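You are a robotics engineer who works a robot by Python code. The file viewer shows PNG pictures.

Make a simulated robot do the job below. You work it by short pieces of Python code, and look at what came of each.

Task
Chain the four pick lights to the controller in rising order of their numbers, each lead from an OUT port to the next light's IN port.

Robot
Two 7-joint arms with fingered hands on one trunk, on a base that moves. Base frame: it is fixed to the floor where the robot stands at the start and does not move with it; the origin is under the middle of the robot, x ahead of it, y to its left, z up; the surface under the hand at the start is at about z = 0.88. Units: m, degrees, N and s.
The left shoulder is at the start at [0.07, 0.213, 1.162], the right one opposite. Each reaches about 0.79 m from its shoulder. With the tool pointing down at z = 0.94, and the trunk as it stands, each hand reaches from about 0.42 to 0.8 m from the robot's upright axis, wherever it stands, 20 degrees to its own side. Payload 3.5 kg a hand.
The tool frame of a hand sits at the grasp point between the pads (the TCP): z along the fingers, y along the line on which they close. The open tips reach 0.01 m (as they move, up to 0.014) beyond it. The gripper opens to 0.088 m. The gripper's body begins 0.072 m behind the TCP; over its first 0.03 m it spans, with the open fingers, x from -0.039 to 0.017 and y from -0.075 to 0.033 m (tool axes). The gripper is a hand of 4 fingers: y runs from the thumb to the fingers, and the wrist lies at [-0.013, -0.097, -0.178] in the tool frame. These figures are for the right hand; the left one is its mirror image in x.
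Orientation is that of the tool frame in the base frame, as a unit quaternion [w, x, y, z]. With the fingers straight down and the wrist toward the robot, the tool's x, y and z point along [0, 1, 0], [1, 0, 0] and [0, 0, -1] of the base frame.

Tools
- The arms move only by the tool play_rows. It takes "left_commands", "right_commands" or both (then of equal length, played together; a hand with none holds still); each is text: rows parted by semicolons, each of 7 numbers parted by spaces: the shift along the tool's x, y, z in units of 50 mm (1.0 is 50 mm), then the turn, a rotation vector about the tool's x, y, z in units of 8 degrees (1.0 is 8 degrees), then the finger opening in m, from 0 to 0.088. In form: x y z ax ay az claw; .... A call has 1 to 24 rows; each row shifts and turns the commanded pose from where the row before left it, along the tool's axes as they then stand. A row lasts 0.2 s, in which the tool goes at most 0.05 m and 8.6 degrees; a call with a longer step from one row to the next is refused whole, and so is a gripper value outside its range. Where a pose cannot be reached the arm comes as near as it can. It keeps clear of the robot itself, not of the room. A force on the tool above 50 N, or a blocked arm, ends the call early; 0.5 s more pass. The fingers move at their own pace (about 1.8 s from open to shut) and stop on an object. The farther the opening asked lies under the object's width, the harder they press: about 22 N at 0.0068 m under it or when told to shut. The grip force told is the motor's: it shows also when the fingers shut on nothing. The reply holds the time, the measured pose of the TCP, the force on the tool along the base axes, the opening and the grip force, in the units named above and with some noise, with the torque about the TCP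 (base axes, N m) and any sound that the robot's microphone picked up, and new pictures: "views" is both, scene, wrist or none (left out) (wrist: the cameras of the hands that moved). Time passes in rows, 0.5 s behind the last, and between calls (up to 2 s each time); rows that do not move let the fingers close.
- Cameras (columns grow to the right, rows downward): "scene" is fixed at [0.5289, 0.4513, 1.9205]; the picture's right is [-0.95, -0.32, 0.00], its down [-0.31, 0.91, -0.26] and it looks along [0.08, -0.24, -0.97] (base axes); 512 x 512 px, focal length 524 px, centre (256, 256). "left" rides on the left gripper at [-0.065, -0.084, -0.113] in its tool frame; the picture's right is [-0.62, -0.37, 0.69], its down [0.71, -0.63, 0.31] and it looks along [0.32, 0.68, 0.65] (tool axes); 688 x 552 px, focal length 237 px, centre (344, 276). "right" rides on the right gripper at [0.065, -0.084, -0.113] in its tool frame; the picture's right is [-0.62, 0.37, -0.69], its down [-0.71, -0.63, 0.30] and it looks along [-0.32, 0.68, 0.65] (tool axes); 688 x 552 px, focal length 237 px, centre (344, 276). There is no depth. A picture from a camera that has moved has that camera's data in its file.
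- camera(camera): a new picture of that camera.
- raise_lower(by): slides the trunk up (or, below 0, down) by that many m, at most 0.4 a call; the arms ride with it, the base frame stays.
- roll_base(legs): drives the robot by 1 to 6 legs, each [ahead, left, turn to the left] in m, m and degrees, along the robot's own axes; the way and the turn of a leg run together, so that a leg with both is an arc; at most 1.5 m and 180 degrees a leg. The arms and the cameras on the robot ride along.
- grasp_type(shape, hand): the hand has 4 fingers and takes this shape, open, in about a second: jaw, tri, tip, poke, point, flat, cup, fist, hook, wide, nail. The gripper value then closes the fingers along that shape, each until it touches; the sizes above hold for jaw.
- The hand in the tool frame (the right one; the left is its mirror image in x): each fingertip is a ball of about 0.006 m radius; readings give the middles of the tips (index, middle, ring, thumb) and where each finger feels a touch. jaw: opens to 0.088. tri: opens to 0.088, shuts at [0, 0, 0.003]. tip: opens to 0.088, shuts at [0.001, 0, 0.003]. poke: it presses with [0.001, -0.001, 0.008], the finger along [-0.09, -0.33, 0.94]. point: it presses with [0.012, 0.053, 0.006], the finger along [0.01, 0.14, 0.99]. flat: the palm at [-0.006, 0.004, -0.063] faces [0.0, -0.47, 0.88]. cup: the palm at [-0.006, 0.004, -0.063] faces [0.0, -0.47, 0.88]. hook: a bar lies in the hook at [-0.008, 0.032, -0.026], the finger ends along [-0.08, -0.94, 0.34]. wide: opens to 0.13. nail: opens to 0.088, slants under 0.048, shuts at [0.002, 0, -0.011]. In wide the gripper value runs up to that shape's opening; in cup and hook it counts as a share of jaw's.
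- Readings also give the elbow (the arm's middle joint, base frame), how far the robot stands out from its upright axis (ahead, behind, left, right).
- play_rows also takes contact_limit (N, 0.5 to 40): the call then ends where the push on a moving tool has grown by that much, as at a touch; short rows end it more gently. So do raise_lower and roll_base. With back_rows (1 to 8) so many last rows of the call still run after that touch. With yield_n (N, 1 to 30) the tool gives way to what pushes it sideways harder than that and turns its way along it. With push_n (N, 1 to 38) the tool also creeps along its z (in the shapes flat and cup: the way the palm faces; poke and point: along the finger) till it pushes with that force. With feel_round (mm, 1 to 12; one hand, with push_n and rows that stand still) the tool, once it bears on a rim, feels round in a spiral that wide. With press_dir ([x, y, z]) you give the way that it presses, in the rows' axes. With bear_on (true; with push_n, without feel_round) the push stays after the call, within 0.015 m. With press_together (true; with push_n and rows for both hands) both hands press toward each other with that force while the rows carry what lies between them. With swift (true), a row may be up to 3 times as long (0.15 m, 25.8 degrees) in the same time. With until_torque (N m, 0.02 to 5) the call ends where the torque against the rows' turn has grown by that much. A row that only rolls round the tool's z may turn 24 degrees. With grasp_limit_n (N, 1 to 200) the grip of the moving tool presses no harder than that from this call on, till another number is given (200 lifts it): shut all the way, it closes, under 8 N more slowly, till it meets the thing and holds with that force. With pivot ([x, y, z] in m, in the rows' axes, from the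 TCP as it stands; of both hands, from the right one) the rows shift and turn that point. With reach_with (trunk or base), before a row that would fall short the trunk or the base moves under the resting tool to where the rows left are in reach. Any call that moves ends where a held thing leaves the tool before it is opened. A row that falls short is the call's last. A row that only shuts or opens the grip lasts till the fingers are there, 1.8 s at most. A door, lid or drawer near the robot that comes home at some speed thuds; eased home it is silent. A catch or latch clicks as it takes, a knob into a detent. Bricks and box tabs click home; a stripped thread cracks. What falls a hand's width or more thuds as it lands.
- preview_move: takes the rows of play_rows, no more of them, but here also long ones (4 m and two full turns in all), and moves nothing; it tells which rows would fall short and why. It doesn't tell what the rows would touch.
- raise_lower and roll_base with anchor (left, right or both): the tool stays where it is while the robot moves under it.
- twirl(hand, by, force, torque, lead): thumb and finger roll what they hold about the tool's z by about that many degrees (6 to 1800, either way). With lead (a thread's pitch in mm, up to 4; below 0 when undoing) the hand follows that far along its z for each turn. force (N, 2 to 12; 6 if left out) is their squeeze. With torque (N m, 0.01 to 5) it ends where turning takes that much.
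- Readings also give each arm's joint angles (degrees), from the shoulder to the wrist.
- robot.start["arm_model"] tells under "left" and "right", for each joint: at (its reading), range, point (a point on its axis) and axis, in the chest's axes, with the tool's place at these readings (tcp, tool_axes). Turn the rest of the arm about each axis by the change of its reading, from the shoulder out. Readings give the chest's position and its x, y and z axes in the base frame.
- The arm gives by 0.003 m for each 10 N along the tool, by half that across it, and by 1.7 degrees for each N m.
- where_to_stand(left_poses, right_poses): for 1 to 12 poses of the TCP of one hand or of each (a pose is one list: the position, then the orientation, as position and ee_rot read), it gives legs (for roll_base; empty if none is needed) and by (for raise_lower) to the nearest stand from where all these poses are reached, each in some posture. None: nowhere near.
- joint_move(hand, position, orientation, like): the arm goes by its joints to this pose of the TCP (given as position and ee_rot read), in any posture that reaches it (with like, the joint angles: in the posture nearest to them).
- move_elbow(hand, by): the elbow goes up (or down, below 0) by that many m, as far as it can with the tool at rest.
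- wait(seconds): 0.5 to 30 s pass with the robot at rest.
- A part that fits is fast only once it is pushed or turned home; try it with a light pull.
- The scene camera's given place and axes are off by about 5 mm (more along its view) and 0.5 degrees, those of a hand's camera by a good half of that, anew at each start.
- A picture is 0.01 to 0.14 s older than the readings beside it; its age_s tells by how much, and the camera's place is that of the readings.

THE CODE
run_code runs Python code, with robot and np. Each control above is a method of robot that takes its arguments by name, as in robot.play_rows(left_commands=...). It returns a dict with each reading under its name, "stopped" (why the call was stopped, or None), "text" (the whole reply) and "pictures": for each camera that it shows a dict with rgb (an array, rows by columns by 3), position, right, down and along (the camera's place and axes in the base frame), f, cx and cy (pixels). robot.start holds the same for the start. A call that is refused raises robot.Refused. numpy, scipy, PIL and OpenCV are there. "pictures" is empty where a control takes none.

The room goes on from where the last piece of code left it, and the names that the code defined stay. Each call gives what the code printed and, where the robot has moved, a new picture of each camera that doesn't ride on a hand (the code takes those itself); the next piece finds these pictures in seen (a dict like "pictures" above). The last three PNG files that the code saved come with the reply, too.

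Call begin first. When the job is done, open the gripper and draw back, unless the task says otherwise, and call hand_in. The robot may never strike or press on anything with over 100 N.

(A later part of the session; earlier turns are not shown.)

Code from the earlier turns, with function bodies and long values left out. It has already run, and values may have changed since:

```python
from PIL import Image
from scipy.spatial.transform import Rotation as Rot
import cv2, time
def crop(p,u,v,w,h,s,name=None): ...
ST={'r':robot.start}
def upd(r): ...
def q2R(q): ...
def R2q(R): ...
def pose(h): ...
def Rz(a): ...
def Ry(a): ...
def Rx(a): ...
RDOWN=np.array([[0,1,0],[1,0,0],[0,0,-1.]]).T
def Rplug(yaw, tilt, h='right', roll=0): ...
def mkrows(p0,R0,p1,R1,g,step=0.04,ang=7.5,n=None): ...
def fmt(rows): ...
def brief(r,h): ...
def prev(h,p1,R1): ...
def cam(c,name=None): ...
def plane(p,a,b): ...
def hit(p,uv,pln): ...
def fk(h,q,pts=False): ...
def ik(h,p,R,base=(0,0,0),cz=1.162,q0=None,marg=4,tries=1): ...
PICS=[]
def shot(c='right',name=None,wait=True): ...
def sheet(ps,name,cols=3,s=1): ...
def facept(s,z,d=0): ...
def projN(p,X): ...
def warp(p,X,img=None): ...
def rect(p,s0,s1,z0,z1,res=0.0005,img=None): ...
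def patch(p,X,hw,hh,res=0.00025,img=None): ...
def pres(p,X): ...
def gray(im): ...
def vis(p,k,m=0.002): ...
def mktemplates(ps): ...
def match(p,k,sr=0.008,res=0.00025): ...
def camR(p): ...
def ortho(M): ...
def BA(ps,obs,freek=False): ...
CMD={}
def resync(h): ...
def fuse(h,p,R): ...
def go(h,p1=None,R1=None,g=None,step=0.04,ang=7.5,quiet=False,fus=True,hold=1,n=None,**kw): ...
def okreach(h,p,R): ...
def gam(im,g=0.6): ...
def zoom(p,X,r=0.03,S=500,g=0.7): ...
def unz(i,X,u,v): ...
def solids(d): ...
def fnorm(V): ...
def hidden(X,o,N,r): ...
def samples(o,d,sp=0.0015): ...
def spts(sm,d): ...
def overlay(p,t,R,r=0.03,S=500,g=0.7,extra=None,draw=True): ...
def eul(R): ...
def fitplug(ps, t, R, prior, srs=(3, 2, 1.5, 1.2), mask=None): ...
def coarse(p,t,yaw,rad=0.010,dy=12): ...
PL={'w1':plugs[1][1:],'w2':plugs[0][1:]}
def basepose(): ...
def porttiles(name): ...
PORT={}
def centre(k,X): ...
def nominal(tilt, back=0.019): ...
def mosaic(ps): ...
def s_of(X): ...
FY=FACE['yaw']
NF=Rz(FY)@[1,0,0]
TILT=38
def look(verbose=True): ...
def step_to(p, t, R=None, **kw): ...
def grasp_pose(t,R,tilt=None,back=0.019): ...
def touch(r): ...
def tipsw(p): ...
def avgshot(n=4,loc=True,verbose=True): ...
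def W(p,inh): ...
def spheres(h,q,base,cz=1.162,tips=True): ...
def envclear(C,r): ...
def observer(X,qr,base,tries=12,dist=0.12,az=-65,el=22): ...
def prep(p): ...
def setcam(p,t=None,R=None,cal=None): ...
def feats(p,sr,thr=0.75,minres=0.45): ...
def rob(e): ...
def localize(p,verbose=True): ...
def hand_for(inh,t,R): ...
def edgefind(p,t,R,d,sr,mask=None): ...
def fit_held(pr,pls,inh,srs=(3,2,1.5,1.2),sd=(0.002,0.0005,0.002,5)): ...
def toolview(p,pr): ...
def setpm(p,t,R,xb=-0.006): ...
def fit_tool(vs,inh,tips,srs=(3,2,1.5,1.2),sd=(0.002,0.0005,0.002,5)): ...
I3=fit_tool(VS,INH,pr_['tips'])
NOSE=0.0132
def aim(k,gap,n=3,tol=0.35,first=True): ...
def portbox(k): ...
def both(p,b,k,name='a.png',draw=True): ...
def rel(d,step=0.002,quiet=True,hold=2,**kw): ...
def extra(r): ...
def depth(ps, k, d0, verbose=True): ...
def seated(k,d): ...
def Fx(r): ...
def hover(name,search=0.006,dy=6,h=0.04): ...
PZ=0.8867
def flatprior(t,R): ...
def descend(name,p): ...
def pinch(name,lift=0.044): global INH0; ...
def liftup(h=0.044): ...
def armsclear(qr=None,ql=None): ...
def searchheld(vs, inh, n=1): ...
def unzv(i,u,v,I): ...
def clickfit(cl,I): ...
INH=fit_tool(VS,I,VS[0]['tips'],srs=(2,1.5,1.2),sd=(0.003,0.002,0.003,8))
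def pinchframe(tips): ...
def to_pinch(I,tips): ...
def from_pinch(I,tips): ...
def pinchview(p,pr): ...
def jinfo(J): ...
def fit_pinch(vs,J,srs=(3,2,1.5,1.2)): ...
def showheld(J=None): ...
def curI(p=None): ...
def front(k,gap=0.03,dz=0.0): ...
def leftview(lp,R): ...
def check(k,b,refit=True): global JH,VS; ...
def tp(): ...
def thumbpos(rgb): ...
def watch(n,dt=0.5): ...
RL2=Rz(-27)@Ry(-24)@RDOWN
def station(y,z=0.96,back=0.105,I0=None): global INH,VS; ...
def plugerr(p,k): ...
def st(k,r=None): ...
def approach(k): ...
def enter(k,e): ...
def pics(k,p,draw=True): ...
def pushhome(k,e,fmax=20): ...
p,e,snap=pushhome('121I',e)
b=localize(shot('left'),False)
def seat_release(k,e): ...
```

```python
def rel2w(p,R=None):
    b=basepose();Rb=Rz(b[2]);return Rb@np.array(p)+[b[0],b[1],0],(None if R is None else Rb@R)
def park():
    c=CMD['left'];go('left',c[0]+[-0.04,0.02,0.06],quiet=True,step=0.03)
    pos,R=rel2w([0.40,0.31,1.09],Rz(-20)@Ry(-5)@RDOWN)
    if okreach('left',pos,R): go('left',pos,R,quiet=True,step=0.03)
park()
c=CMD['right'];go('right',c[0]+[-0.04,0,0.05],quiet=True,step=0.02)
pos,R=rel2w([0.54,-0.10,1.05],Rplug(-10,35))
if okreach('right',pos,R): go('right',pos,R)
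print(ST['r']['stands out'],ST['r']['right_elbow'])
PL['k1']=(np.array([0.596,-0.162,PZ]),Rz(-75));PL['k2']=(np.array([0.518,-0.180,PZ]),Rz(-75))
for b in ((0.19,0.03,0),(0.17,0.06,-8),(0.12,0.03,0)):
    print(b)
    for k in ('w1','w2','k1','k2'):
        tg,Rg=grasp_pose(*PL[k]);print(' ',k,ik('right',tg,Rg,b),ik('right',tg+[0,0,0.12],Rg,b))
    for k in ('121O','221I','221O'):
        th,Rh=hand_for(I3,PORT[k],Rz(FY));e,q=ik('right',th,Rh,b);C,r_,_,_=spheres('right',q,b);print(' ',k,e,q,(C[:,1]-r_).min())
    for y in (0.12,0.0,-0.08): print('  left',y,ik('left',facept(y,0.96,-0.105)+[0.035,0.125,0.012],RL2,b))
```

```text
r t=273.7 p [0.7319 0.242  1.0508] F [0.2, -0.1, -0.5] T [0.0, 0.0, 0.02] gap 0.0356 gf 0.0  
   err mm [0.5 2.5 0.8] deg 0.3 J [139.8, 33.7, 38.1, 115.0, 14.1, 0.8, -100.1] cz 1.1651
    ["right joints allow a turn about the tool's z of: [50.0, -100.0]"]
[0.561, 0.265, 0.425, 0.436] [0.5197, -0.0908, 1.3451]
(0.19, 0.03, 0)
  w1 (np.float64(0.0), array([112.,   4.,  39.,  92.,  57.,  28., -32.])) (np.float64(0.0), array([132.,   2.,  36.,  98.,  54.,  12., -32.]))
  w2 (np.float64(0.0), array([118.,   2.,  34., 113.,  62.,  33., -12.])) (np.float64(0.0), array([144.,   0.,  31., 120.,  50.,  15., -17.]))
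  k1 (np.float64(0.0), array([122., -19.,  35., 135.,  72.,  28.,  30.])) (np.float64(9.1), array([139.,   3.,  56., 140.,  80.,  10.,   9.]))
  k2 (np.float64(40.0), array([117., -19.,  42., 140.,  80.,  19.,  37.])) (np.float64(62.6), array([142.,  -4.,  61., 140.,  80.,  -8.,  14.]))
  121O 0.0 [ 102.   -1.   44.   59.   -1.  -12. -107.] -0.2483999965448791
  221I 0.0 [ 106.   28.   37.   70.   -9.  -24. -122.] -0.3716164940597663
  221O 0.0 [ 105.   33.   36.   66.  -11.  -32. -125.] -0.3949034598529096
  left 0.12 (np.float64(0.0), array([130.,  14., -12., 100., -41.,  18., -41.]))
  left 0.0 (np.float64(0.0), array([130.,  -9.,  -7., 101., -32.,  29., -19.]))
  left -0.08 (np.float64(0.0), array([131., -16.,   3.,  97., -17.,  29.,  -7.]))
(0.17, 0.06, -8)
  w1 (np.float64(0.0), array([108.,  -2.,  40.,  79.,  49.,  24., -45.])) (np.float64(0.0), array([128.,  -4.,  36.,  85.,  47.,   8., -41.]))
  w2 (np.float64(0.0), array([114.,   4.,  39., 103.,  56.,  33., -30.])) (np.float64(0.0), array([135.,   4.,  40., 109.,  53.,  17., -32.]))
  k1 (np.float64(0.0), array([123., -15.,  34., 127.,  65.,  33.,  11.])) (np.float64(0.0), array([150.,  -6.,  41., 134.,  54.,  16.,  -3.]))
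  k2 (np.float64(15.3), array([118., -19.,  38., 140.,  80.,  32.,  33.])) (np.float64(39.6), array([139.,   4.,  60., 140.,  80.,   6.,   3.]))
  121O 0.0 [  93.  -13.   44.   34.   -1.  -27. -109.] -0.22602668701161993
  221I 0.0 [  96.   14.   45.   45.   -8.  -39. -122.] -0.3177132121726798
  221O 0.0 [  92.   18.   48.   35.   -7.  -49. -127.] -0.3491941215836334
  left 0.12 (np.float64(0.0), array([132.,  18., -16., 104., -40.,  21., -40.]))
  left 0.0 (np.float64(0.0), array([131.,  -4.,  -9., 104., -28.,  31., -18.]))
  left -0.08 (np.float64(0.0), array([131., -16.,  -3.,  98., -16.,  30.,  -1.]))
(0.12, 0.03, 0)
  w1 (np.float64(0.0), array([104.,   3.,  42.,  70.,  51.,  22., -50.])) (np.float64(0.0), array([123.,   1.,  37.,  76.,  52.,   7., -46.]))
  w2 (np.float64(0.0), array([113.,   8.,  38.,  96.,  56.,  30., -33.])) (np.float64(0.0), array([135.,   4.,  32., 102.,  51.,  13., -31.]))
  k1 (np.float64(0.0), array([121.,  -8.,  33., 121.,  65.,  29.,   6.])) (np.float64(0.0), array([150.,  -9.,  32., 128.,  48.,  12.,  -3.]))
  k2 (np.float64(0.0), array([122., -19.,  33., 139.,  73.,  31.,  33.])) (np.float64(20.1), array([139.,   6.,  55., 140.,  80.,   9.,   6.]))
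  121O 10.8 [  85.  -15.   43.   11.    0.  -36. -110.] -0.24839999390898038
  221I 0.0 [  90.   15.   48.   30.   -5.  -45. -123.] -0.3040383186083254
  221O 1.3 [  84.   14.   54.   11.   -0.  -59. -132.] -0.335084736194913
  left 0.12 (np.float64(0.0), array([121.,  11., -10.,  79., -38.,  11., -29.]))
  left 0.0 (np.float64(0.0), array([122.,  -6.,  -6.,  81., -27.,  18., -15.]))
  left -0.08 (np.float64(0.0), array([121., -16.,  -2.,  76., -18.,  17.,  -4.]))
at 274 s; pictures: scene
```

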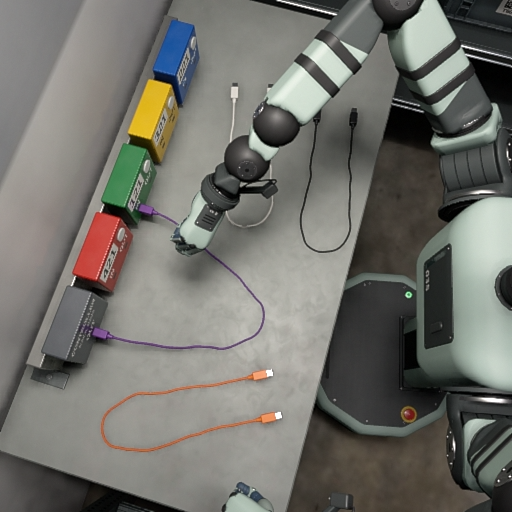

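```python
def drive(x,y,h):
    b=basepose();legs=[]
    if abs(h-b[2])>0.7 and h<b[2]: legs.append([0,0,h-b[2]]);hh=h
    else: hh=b[2]
    d=Rz(hh).T@[x-b[0],y-b[1],0];legs.append([float(d[0]),float(d[1]),0])
    if abs(h-b[2])>0.7 and h>b[2]: legs.append([0,0,h-b[2]])
    r=upd(robot.roll_base(legs=legs,contact_limit=10));print(r['stopped'],basepose(),r['stands out'],r['right_elbow'],extra(r))
    resync('left');resync('right')
drive(0.19,0.03,0)
tg,Rg=grasp_pose(*PL['w1'])
if okreach('right',tg+[-0.02,0,0.11],Rg):
    go('right',tg+[-0.02,0,0.11],Rg,step=0.025,ang=6)
    ph=hover('w1')
```

```text
None [0.1902, 0.0227, -0.4] [0.561, 0.265, 0.425, 0.436] [0.441, -0.3368, 1.3435] []
r t=282.9 p [ 0.7597 -0.1343  0.9974] F [-0.7, 1.3, 0.1] T [0.0, 0.01, -0.03] gap 0.0356 gf 0.0  
   err mm [-0.6  0.5 -2.3] deg 0.2 J [131.4, 4.2, 39.8, 103.7, 58.5, 15.8, -28.4] cz 1.1655
    ["right joints allow a turn about the tool's z of: [50.0, -180.0]"]
  loc r n 18 d [-0.42 -0.31  0.09 -0.26  0.07 -0.13] med px 0.06 sd [0.25 0.13 0.16]
[ 0.7864 -0.1556  0.8867] [-72.8   0.    0.1] (110, 0.23) moved [ 0.2 -0.9 -0.6]
at 284 s; pictures: scene, a.png
```

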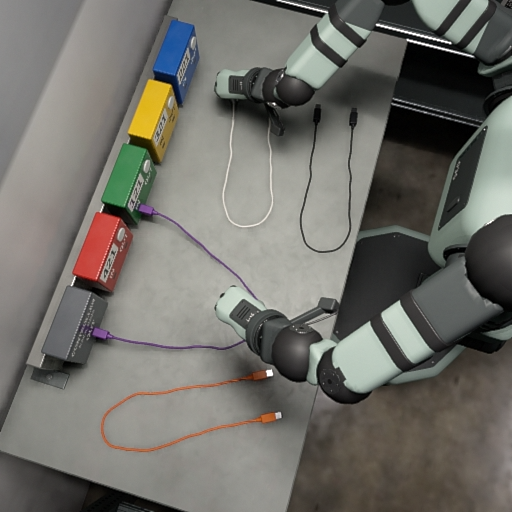

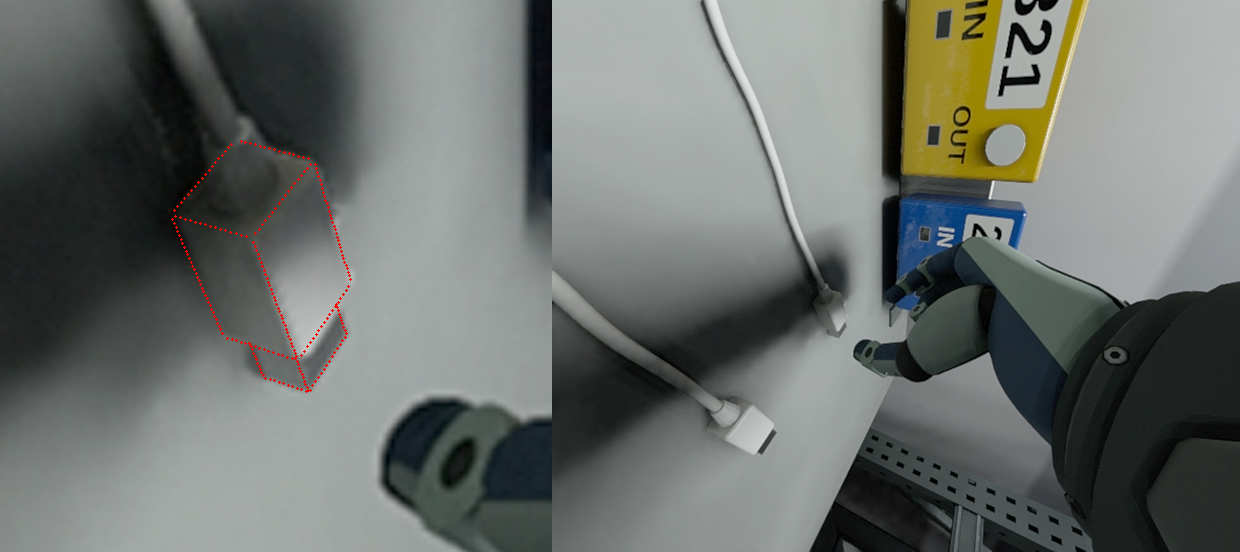

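```python
OPENM=np.full((552,688),255,np.uint8)
cv2.fillPoly(OPENM,[np.array([(332,296),(345,279),(375,255),(425,233),(480,255),(570,298),(688,278),(688,552),(535,552),(497,470),(465,420),(437,360),(370,385),(330,379),(299,358),(299,345),(309,336),(351,336),(354,306),(337,306)])],0)
def grasp_pose(t,R,tilt=None,back=0.0195):
    tilt=TILT if tilt is None else tilt
    Rg=Rplug(eul(R)[0],tilt);c=t-R@[back,0,0]
    return c-Rg@[0,-0.0003,0.0028],Rg
def descend(name,p):
    t,R=PL[name];tg,Rg=grasp_pose(t,R)
    r=step_to(p,tg+[0,0,0.018],Rg,step=0.008,quiet=True,contact_limit=4)
    if r['stopped']: return None
    p2=look(False);t,R,q=fitplug([p,p2] if min(p['nloc'],p2['nloc'])>4 else [p2],t,R,flatprior,mask=OPENM);PL[name]=(t,R);tg,Rg=grasp_pose(t,R);print(t,eul(R),q,np.round((p2['t']-tg)*1e3,1),'n',p2['nloc'])
    r=step_to(p2,tg+[0,0,0.005],Rg,step=0.004,quiet=True,contact_limit=3)
    p3=look(False);print(np.round((p3['t']-tg)*1e3,1),p3['nloc'])
    if not r['stopped']:
        e=tg+[0,0,0.001]-p3['t'];c=CMD['right']
        r=go('right',c[0]+e*[0.6,0.6,1],c[1],step=0.001,quiet=True,fus=False,contact_limit=2.5,hold=2)
        p3=look(False);print(np.round((p3['t']-tg)*1e3,1),r.get('right_touch'))
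        if r['stopped']:
            c=CMD['right'];go('right',c[0]+[0,0,0.0008],c[1],fus=False,quiet=True);p3=look(False);print(np.round((p3['t']-tg)*1e3,1))
    Image.fromarray(overlay(p3,*PL[name],r=0.04,S=600,g=0.5,extra=tipsw(p3))).save('a.png')
    return p3
def pinch(name,lift=0.05):
    r=go('right',g=0.022,fus=False,hold=2,quiet=True,grasp_limit_n=8)
    r=go('right',g=0.0,fus=False,hold=4,grasp_limit_n=8);print(tp())
    if not(0.009<r['right_finger_gap']<0.019) or r['right_grasp_force']<6: print('BAD GRIP');return
    liftup(lift);watch(4,0.7)
    p6=avgshot(3,verbose=False)
    Image.fromarray(np.hstack([overlay(toolview(p6,p6),*I3,r=0.028,S=552,g=0.55),gam(p6['rgb'],0.7)])).save('b.png')
    return p6
def pick(name,ph):
    p3=descend(name,ph);tg,Rg=grasp_pose(*PL[name])
    if p3 is not None and np.abs(p3['t']-tg-[0,0,0.001]).max()<0.0023: return pinch(name)
p6=pick('w1',ph)
```

```text
[ 0.7864 -0.1557  0.8867] [-73.1  -0.2   0.3] (202, 0.26) [ 0.9 -0.  17.7] n 16
[0.6 1.2 4.8] 17
[0.7 0.1 1.6] None
r t=292.7 p [ 0.7828 -0.1371  0.8898] F [0.1, 1.3, -0.1] T [0.0, -0.03, 0.0] gap 0.0154 gf 8.1  
   err mm [ 2.5 -0.6  1. ] deg 0.4 J [113.9, -0.3, 33.8, 92.4, 53.2, 25.5, -27.9] cz 1.1669
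    ['right_touch: [[0.001, 0.0068, 0.0031], -, -, [0.0003, -0.0097, 0.0023]]', "right joints allow a turn about the tool's z of: [50.0, -120.0]"]
([[1.1, 10.5, 2.6], [0.6, -13.4, 1.5]], 0.0154, 8.1)
r t=295.4 p [ 0.7815 -0.1371  0.9422] F [0.2, -0.7, -0.1] T [0.0, 0.01, 0.0] gap 0.0155 gf 8.1  
   err mm [ 1.2 -0.6  3.4] deg 0.2 J [121.6, 1.2, 36.0, 95.7, 54.9, 20.1, -29.4] cz 1.1669
    ['right_touch: [[0.0014, 0.0074, 0.0031], -, -, [0.0003, -0.0093, 0.0018]]', "right joints allow a turn about the tool's z of: [50.0, -130.0]"]
[(-2.0, 1.5), (-2.0, 1.5), (-2.0, 1.5), (-2.0, 1.5)] ([[1.1, 10.5, 2.6], [0.9, -12.2, 2.2]], 0.0161, 8.0)
at 298 s; pictures: scene, a.png, b.png
```

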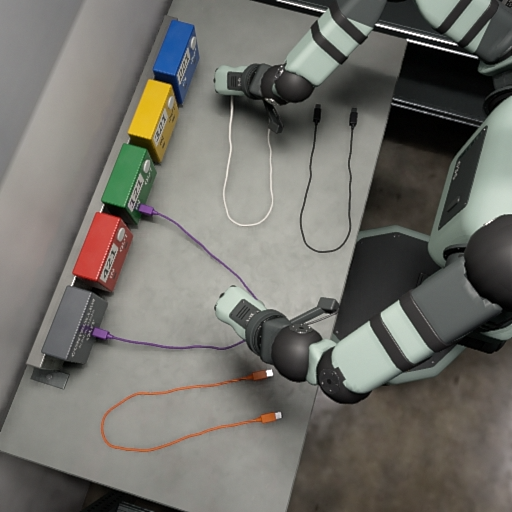

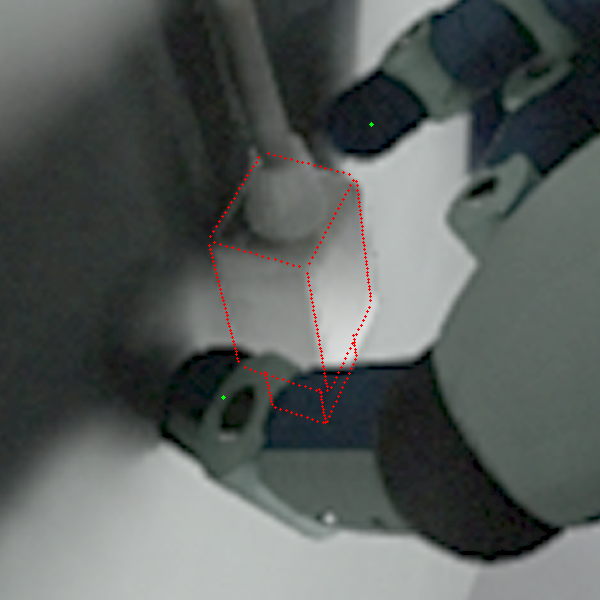

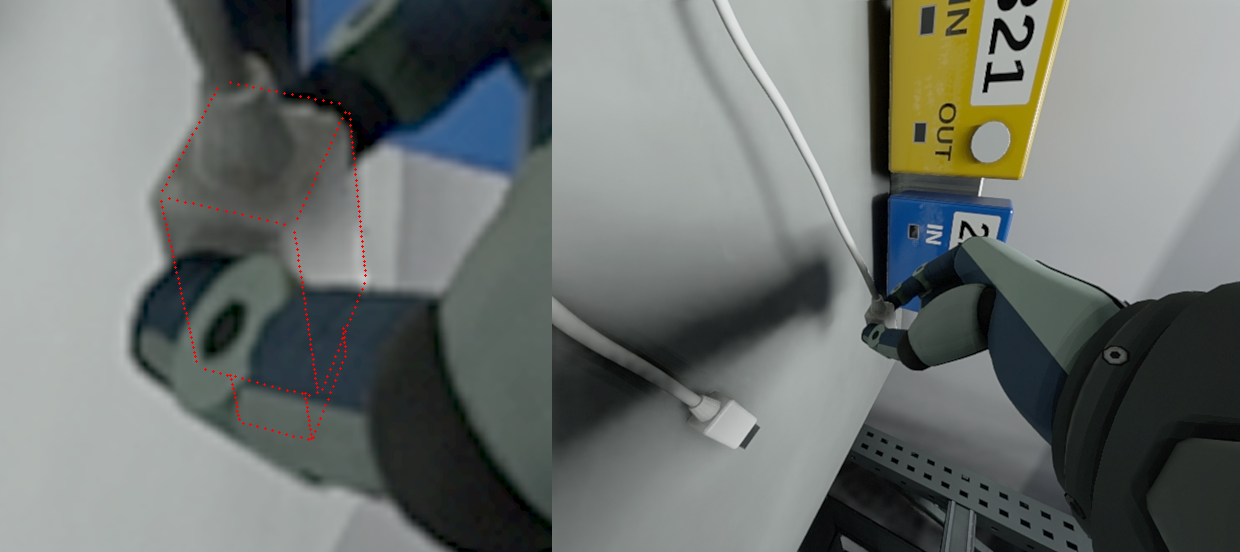

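```python
def carry(pts,I=None,step=0.015):
    I=I or I3
    for pos,yaw in pts:
        th,Rh=hand_for(I,np.array(pos),Rz(yaw))
        if not okreach('right',th,Rh): return False
        r=go('right',th,Rh,step=step,ang=4,quiet=True,hold=0)
        print(np.array(r['right_position']),r['right_ft_force'],tp(),extra(r))
        if r['stopped']: return False
    return True
carry([([0.80,-0.12,1.0],-60),([0.81,0.0,1.02],-20),([0.80,0.11,1.0],FY)])
p=look();print(thumbpos(p['rgb']));Image.fromarray(gam(p['rgb'],0.7)).save('a.png')
```

```text
[ 0.7899 -0.1029  1.006 ] [0.3, -0.5, -0.5] ([[1.1, 10.5, 2.6], [0.7, -12.0, 2.2]], 0.016, 7.9) []
[0.7945 0.0058 1.0228] [0.8, 0.4, 0.2] ([[1.1, 10.5, 2.6], [0.7, -12.0, 2.2]], 0.016, 8.1) []
[0.7812 0.1058 1.0012] [-0.4, -0.7, -0.5] ([[1.1, 10.5, 2.6], [0.7, -12.0, 2.2]], 0.016, 7.8) []
  loc r n 19 d [ 0.07  0.89  0.15 -0.87 -0.04  0.58] med px 0.01 sd [0.21 0.09 0.13]
(-1.5, 2.5)
at 305 s; pictures: scene, a.png
```

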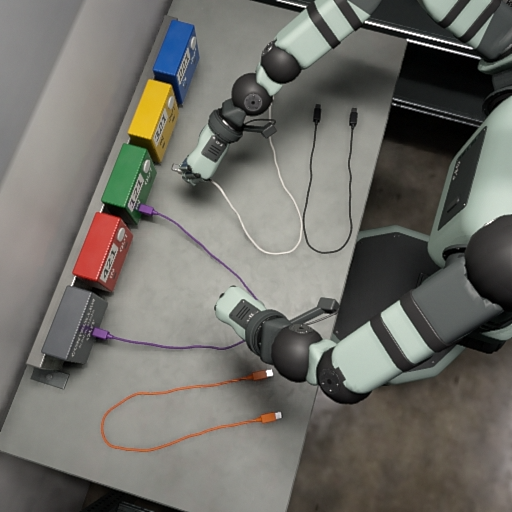

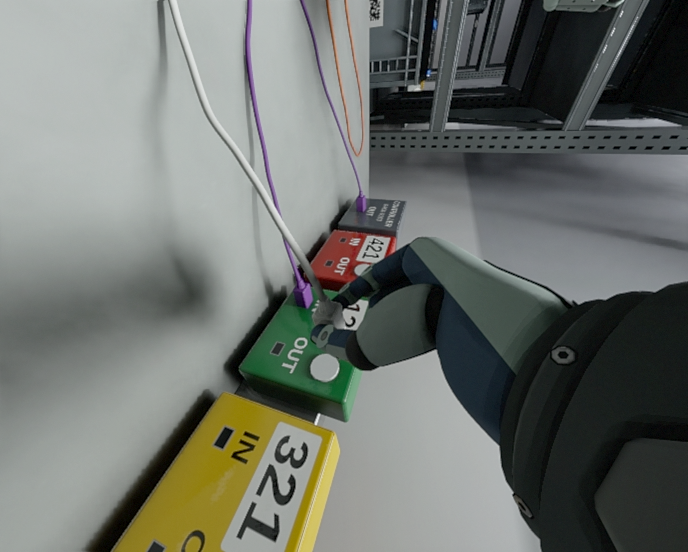

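```python
pos,R=np.array([0.72,0.29,1.02]),RL2
if okreach('left',pos,R): go('left',pos,R,step=0.025,quiet=True)
station(0.12,I0=I3)
```

```text
arms clear 0.083 env [0.025  0.0852 0.1385 0.4014 0.6897]
  loc l n 62 d [ 0.78 -1.63 -0.3   0.06  0.33 -1.48] med px 0.05 sd [0.04 0.06 0.08]
[((-1.0, 1.5), 24, 66), ((-1.0, 1.5), 18, 73), ((-1.25, 1.75), 14, 64)] (-1.25, 1.75) ([[0.7, 11.6, 3.2], [0.7, -11.9, 1.8]], 0.012, 8.2)
  search [ 0.5 -0.5 -0.8 -1.  -4.8  0.2]
  held: pinch in plug [-18.5  -0.4   0.5] tip vs nominal [-1.4  -0.43  1.44] ypr vs nominal [-1.2 -3.7 -4.7] (234, 0.27)
at 322 s; pictures: scene, a.png
```

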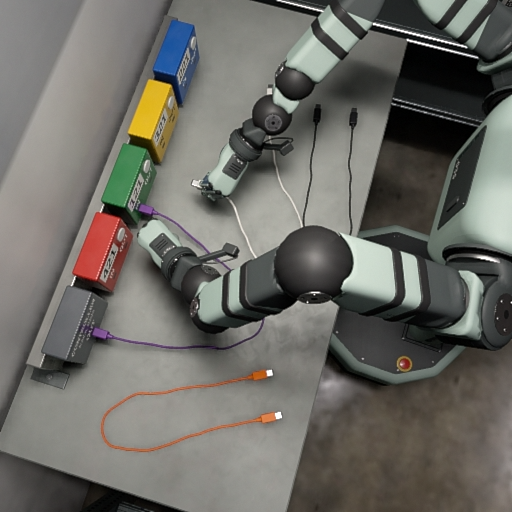

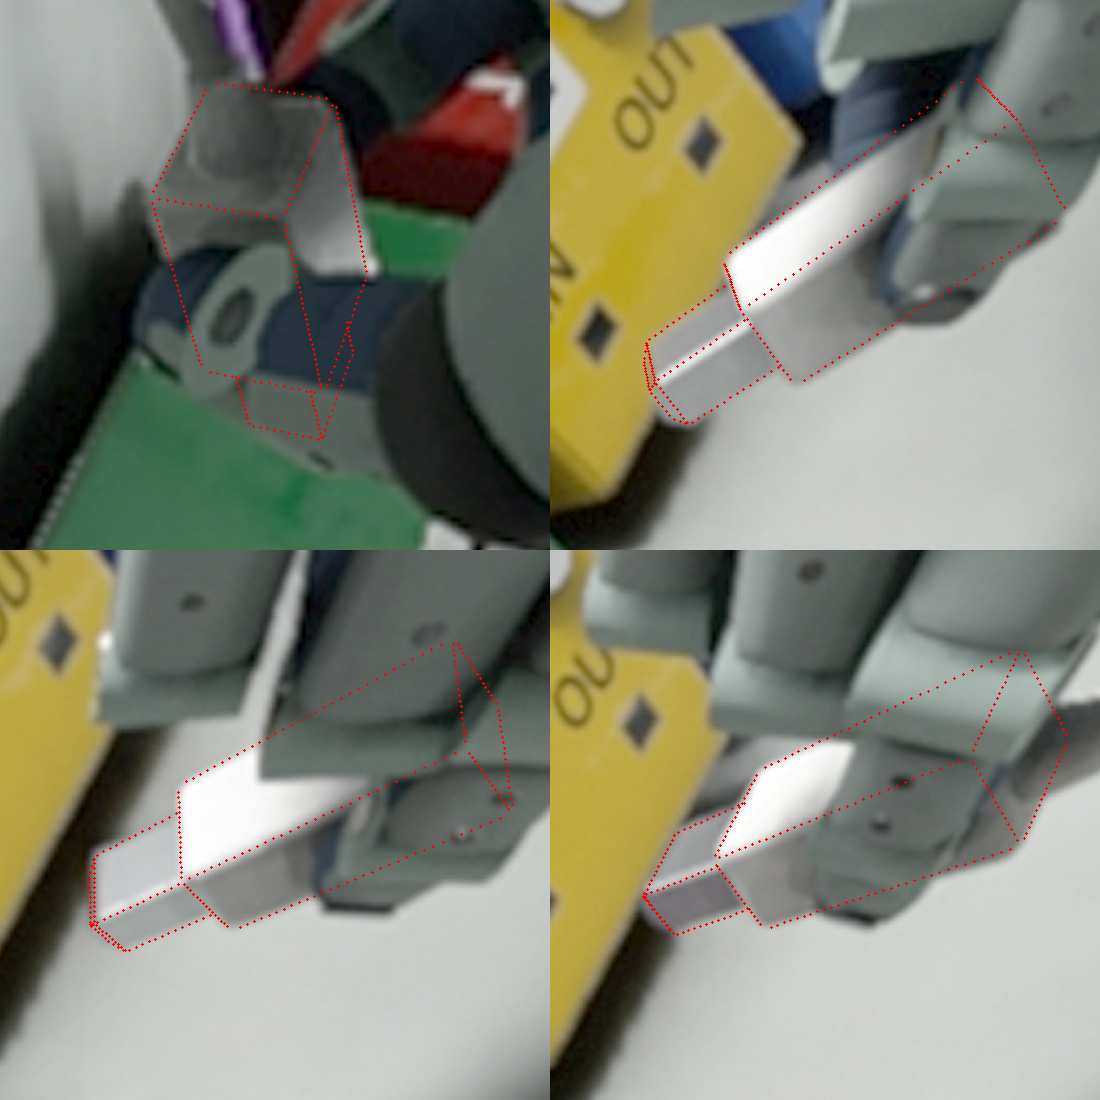

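```python
k='121O'
p,e=approach(k)
pics(k,p)
if max(abs(e[1:]))<0.8:
    p,e=enter(k,e)
    b=localize(shot('left'),False);both(p,b,k,'b.png',draw=False)
```

```text
tip [-19.91  -1.08   0.16] [-0.3 -0.3 -0.1] n 9 F [-0.4  0.5 -0.3] thumb (-1.25, 1.75) gf 7.7 []
  tip [-8.43  1.27  0.86] [-0.   0.2 -0. ] n 7 F [-0.5 -0.5  0.5] thumb (-1.25, 1.75) gf 8.5 []
  tip [-2.81  0.6  -0.  ] [ 0.   0.1 -0. ] n 9 F [0.4 0.1 0.2] thumb (-1.25, 1.75) gf 8.5 []
  tip [-2.04  0.34 -0.11] [-0.   0.2 -0. ] n 9 F [ 0.2 -0.   0. ] thumb (-2.0, 1.25) gf 8.5 []
  tip [ 2.57  0.81 -0.22] [-0.1  0.3 -0. ] n 9 F [-0.3  0.3 -0.3] thumb (-2.25, 1.75) gf 8.3 []
at 329 s; pictures: scene, a.png, b.png
```

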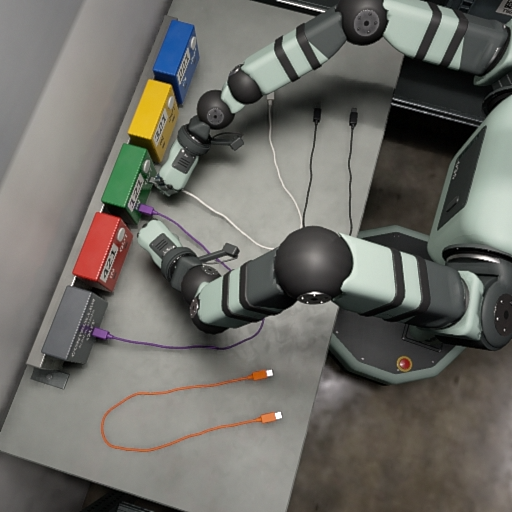

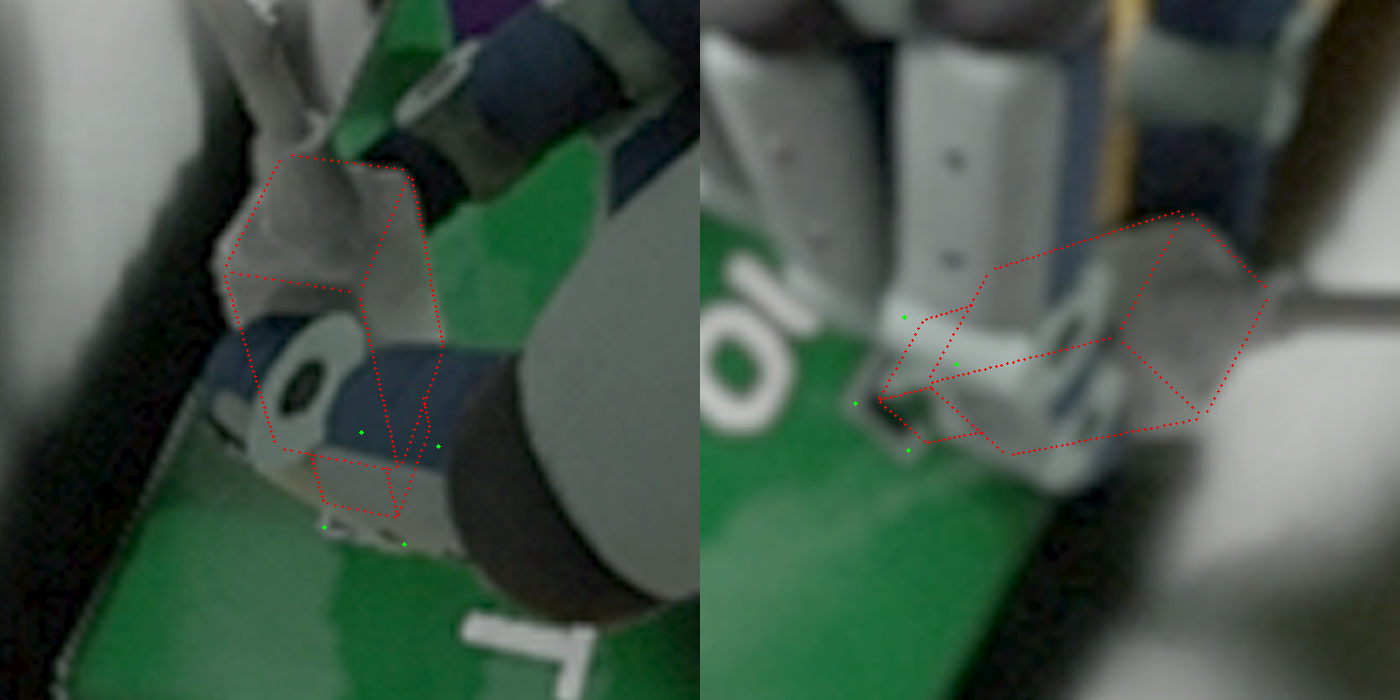

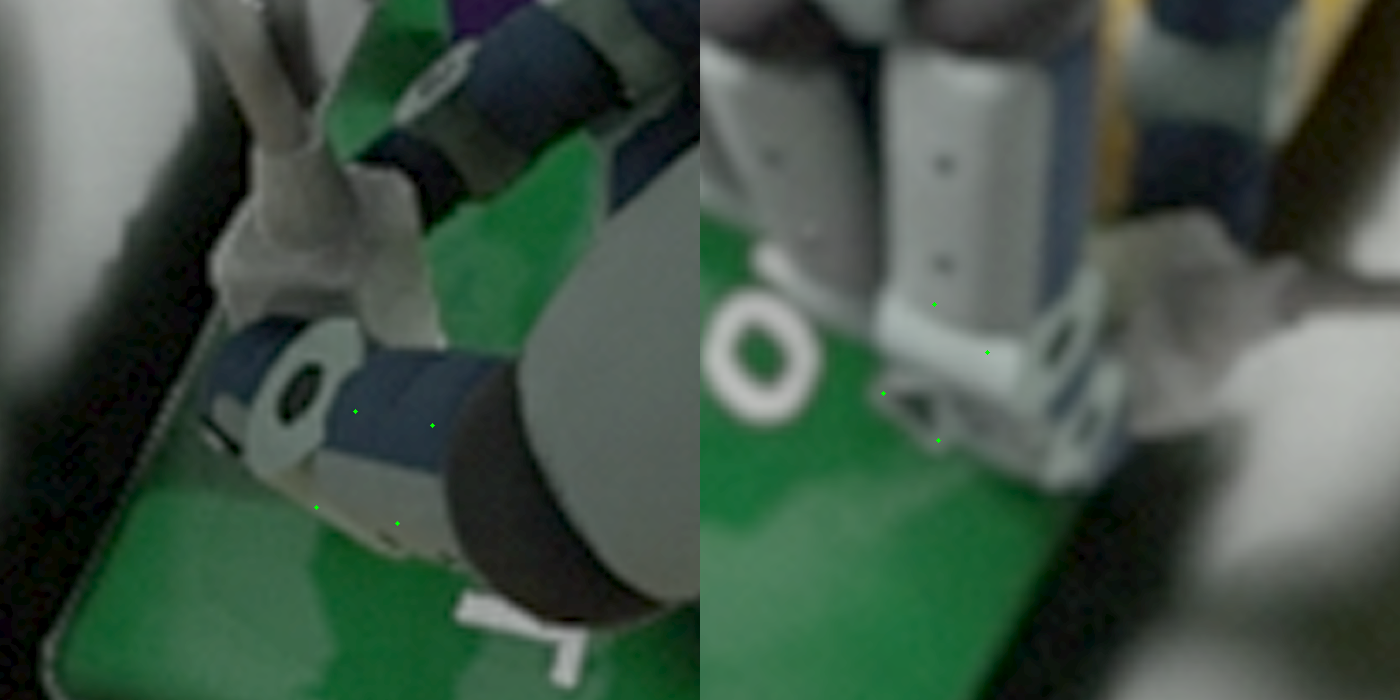

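```python
Bc=facept(s_of(PORT['121O'])-0.006,0.9815)
ims=[]
for i,dd in ((2,0),(8,0)):
    pass
# button height: find the offset from the face at which two views of the blue button agree
Bb=facept(s_of(PORT['221O'])-0.006,0.9815)
for d in np.arange(0,0.009,0.001):
    A=gray(patch(PICS[8],Bb-NF*d,0.02,0.02)[0]);B=gray(patch(PICS[7],Bb-NF*d,0.02,0.02)[0]);ca=np.argwhere(A>0.75*np.percentile(A,95)).mean(0);cb=np.argwhere(B>0.75*np.percentile(B,95)).mean(0);print(d,np.round((ca-cb)/4,2),np.round((ca-80)/4,1))
ring=[Bc-NF*d+Rz(FY)@[0,0.0135*np.cos(a_),0.0135*np.sin(a_)] for a_ in np.linspace(0,6.28,24) for d in (0.004,)]
im=b['rgb'].copy()
Image.fromarray(np.hstack([overlay(q,Bc-[0,0,0.02],np.eye(3),r=0.06,S=700,g=0.6,extra=ring,draw=False) for q in (p,b)])).save('a.png')
```

```text
0.0 [-0.43 -0.05] [-0.5 -0.2]
0.001 [-0.08  0.01] [-0.6 -0.1]
0.002 [0.26 0.03] [-0.7 -0.1]
0.003 [0.62 0.08] [-0.8  0. ]
0.004 [0.97 0.11] [-0.9  0.1]
0.005 [1.32 0.14] [-1.   0.1]
0.006 [1.68 0.18] [-1.1  0.2]
0.007 [2.02 0.23] [-1.2  0.2]
0.008 [2.38 0.24] [-1.3  0.3]
at 329 s; pictures: a.png
```

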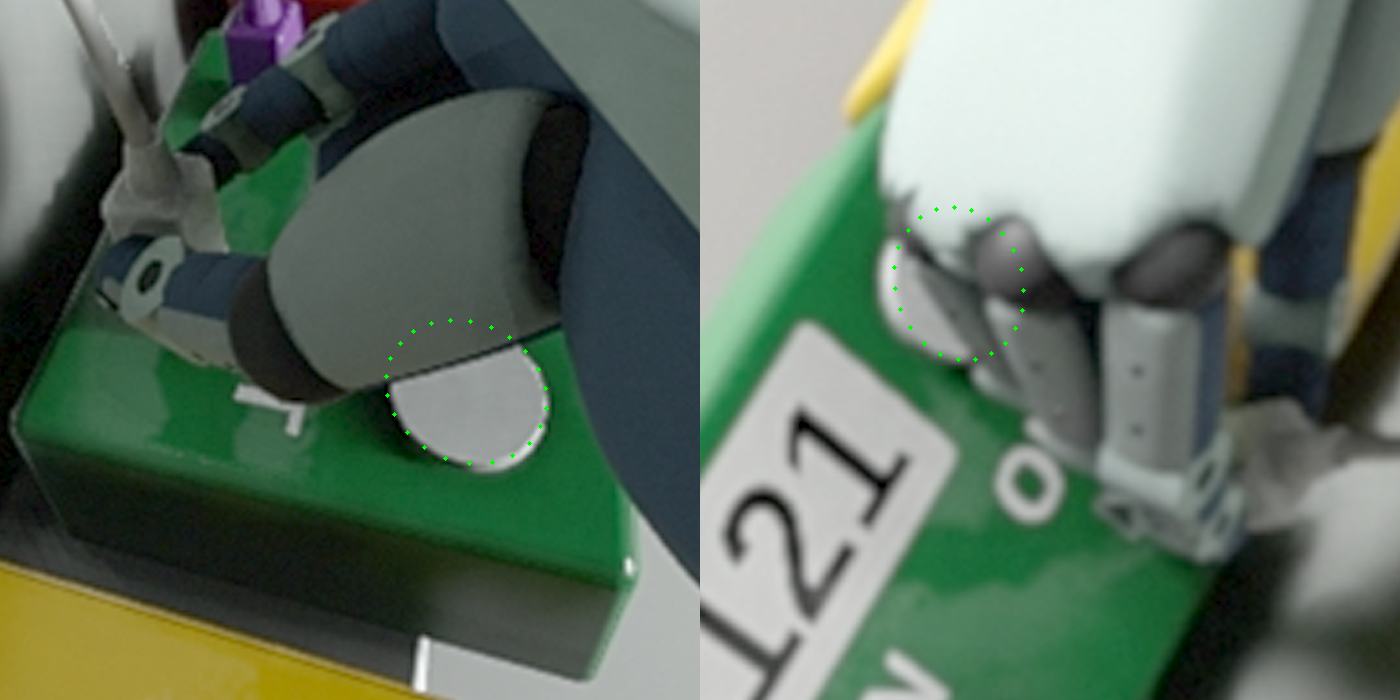

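```python
p,e,snap=pushhome(k,e);print(snap)
if snap: seat_release(k,e)
else: pics(k,p)
```

```text
tip [4.35 0.44 1.07] [ 0.   0.2 -0. ] n 9 F [-4.4 -0.1 -0.8] thumb (-2.5, 2.0) gf 8.0 []
  tip [ 7.79 -0.68  0.49] [0.1 0.3 0. ] n 9 F [-2.   0.1 -0.4] thumb (-0.25, 0.0) gf 21.6 []
  tip [ 9.87  0.6  -0.02] [ 0.2  0.4 -0. ] n 9 F [-7.2 -0.5  0.1] thumb (-1.5, -1.5) gf 22.1 []
  tip [11.6   0.99  0.26] [ 0.3  0.5 -0. ] n 9 F [-12.6  -0.4   2.2] thumb (-2.25, -2.75) gf 21.8 []
  RESYNC None
  tip [12.85  0.94 -0.26] [ 0.5  0.8 -0. ] n 9 F [-15.2   0.5   1.6] thumb (-1.75, -3.25) gf 22.2 []
  tip [16.25 -0.15  0.1 ] [0.9 0.9 0.1] n 9 F [-14.9   1.8  -0.1] thumb (-1.0, -2.25) gf 21.9 ['heard: snap']
True
  tip [18.02 -0.41  0.28] [1.  0.9 0.2] n 10 F [-17.9   2.4   2.7] thumb (-2.0, -4.25) gf 21.7 []
  tip [15.76 -0.65  0.46] [0.2 0.4 0.2] n 11 F [-1.2  1.3 -0.2] thumb (-0.5, -2.75) gf 21.9 []
  RESYNC None
seated: front rel face [-0.66  0.57  0.18] [ 2.  -0.6  1.1] (213, 0.26)
at 348 s; pictures: scene, a.png
```

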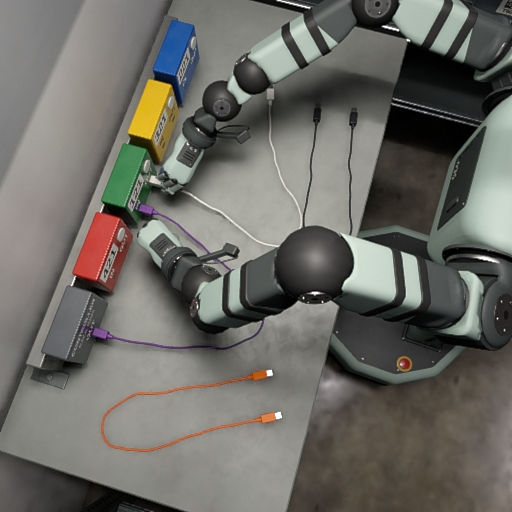

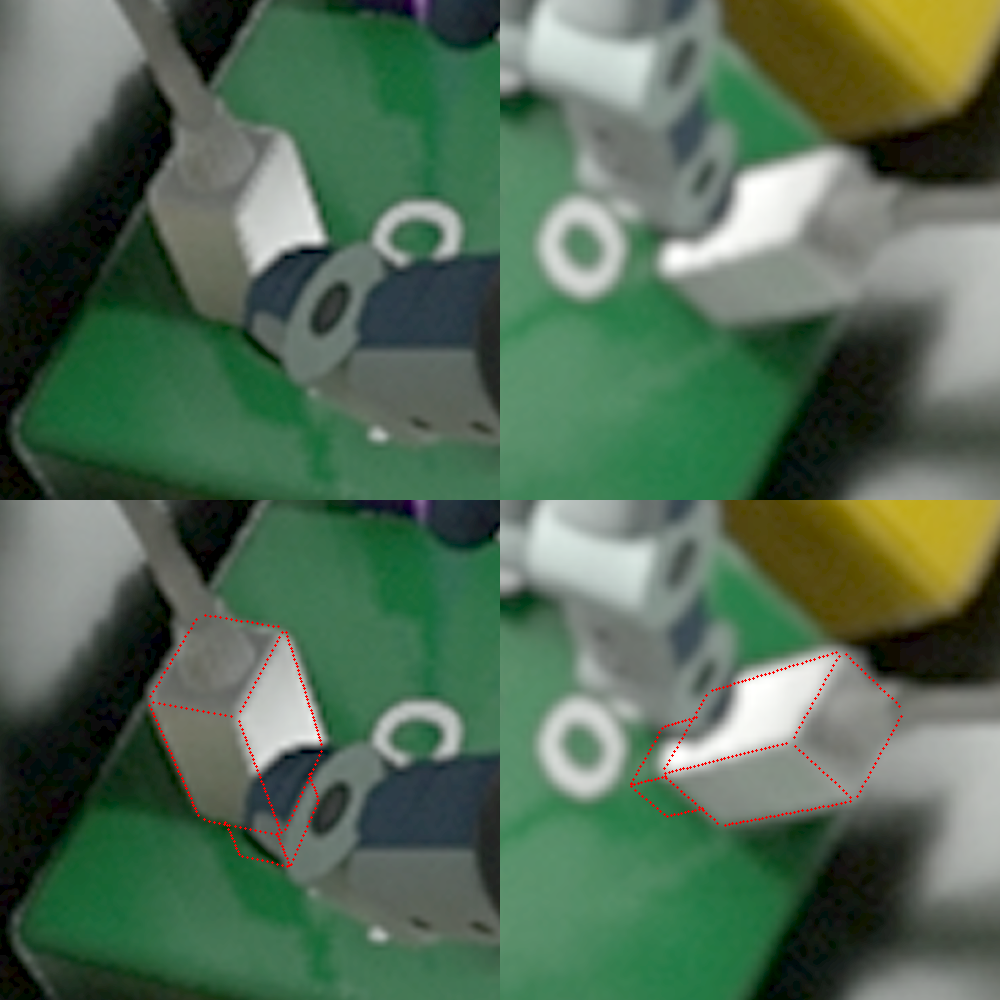

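```python
c=CMD['left'];go('left',c[0]+[-0.05,0.03,0.05],quiet=True,step=0.025)
c=CMD['right'];go('right',c[0]+[-0.03,-0.02,0.05],quiet=True,step=0.02)
tg,Rg=grasp_pose(*PL['w2'])
if okreach('right',tg+[0,0,0.11],Rg):
    go('right',tg+[0,0,0.11],Rg,step=0.025,ang=6)
    ph=hover('w2',0.012,15)
```

```text
r t=354.5 p [ 0.7039 -0.1583  1.0016] F [0.0, 0.3, 0.3] T [0.0, -0.01, 0.01] gap 0.0336 gf 0.0  
   err mm [ 0.5 -0.5  2.1] deg 0.3 J [139.7, 2.9, 35.3, 120.1, 56.6, 18.2, -16.2] cz 1.1654
    ["right joints allow a turn about the tool's z of: [40.0, -140.0]"]
  loc r n 32 d [-0.94  0.98 -0.99 -0.2   0.57  0.9 ] med px 0.05 sd [0.22 0.21 0.22]
[ 0.7094 -0.1771  0.8867] [-71.6  -0.    0.2] (111, 0.21) moved [ 0.1  1.  -0.6]
at 356 s; pictures: scene, a.png
```

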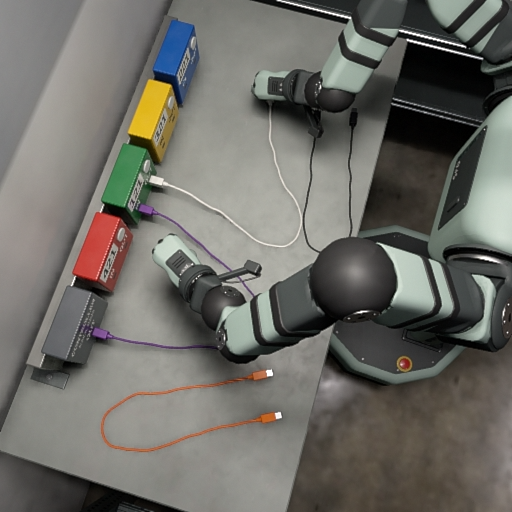

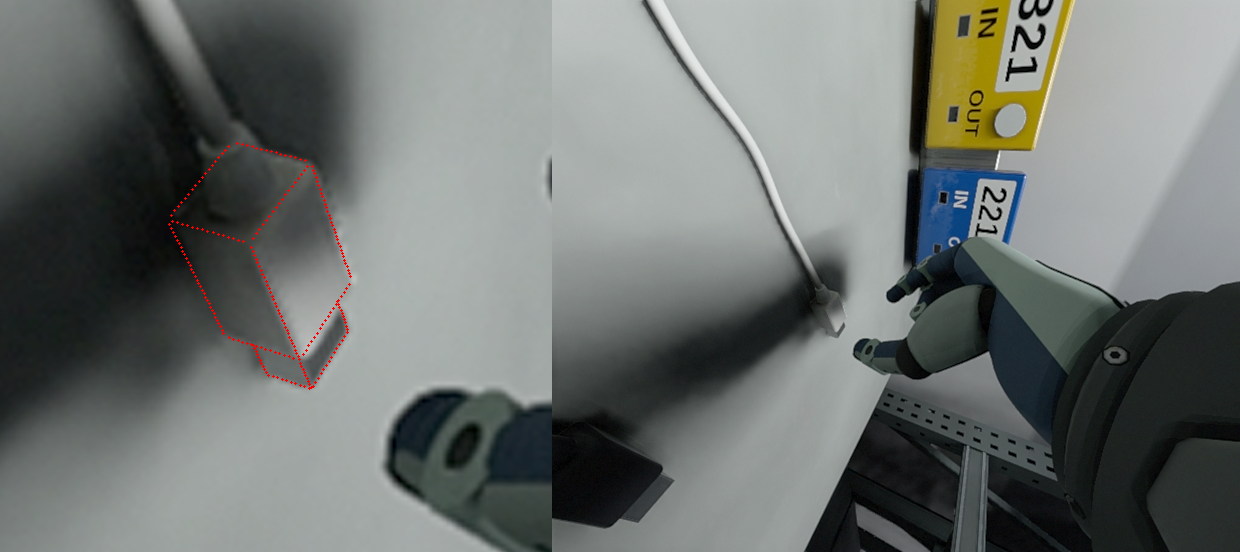

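```python
p6=pick('w2',ph)
if p6 is not None:
    carry([([0.735,-0.15,0.965],-50),([0.77,-0.09,0.965],FY)])
```

```text
[ 0.7096 -0.1773  0.8867] [-72.5  -0.1   0.5] (205, 0.27) [-1.2  0.4 18.9] n 35
[-0.7  1.6  2.9] 34
[0.7 0.6 1.7] None
r t=363.7 p [ 0.7046 -0.1578  0.8902] F [-0.5, -0.8, 0.0] T [0.0, -0.03, -0.03] gap 0.0124 gf 8.0  
   err mm [ 1.2  0.5 -0.3] deg 0.4 J [121.5, -3.4, 28.5, 114.4, 54.6, 31.3, -9.3] cz 1.1654
    ['right_touch: [[0.0011, 0.0077, 0.0034], -, -, [-0.0008, -0.0087, 0.0016]]', "right joints allow a turn about the tool's z of: [40.0, -150.0]"]
([[0.6, 11.3, 3.0], [-0.1, -11.5, 2.3]], 0.0124, 8.0)
r t=366.3 p [ 0.7038 -0.1584  0.9408] F [0.2, -0.3, -0.7] T [0.0, 0.05, 0.02] gap 0.0119 gf 8.5  
   err mm [ 0.4 -0.1  0.3] deg 0.4 J [130.4, -0.1, 31.6, 118.6, 55.0, 26.1, -12.3] cz 1.1653
    ['right_touch: [[0.0, 0.0083, 0.0029], -, -, [0.0009, -0.0075, 0.0023]]', "right joints allow a turn about the tool's z of: [40.0, -140.0]"]
[(-1.5, 0.5), (-1.5, 0.5), (-1.5, 0.5), (-1.5, 0.5)] ([[-0.3, 10.4, 2.7], [1.4, -11.5, 1.9]], 0.0119, 8.2)
[ 0.7237 -0.1374  0.9683] [-0.3, 0.0, 0.1] ([[-0.3, 10.4, 2.7], [-0.1, -11.5, 2.2]], 0.0119, 8.1) []
[ 0.7517 -0.0929  0.9695] [0.1, 0.6, 0.4] ([[-0.3, 10.4, 2.7], [0.7, -12.0, 1.9]], 0.0117, 7.8) []
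at 374 s; pictures: scene, a.png, b.png
```

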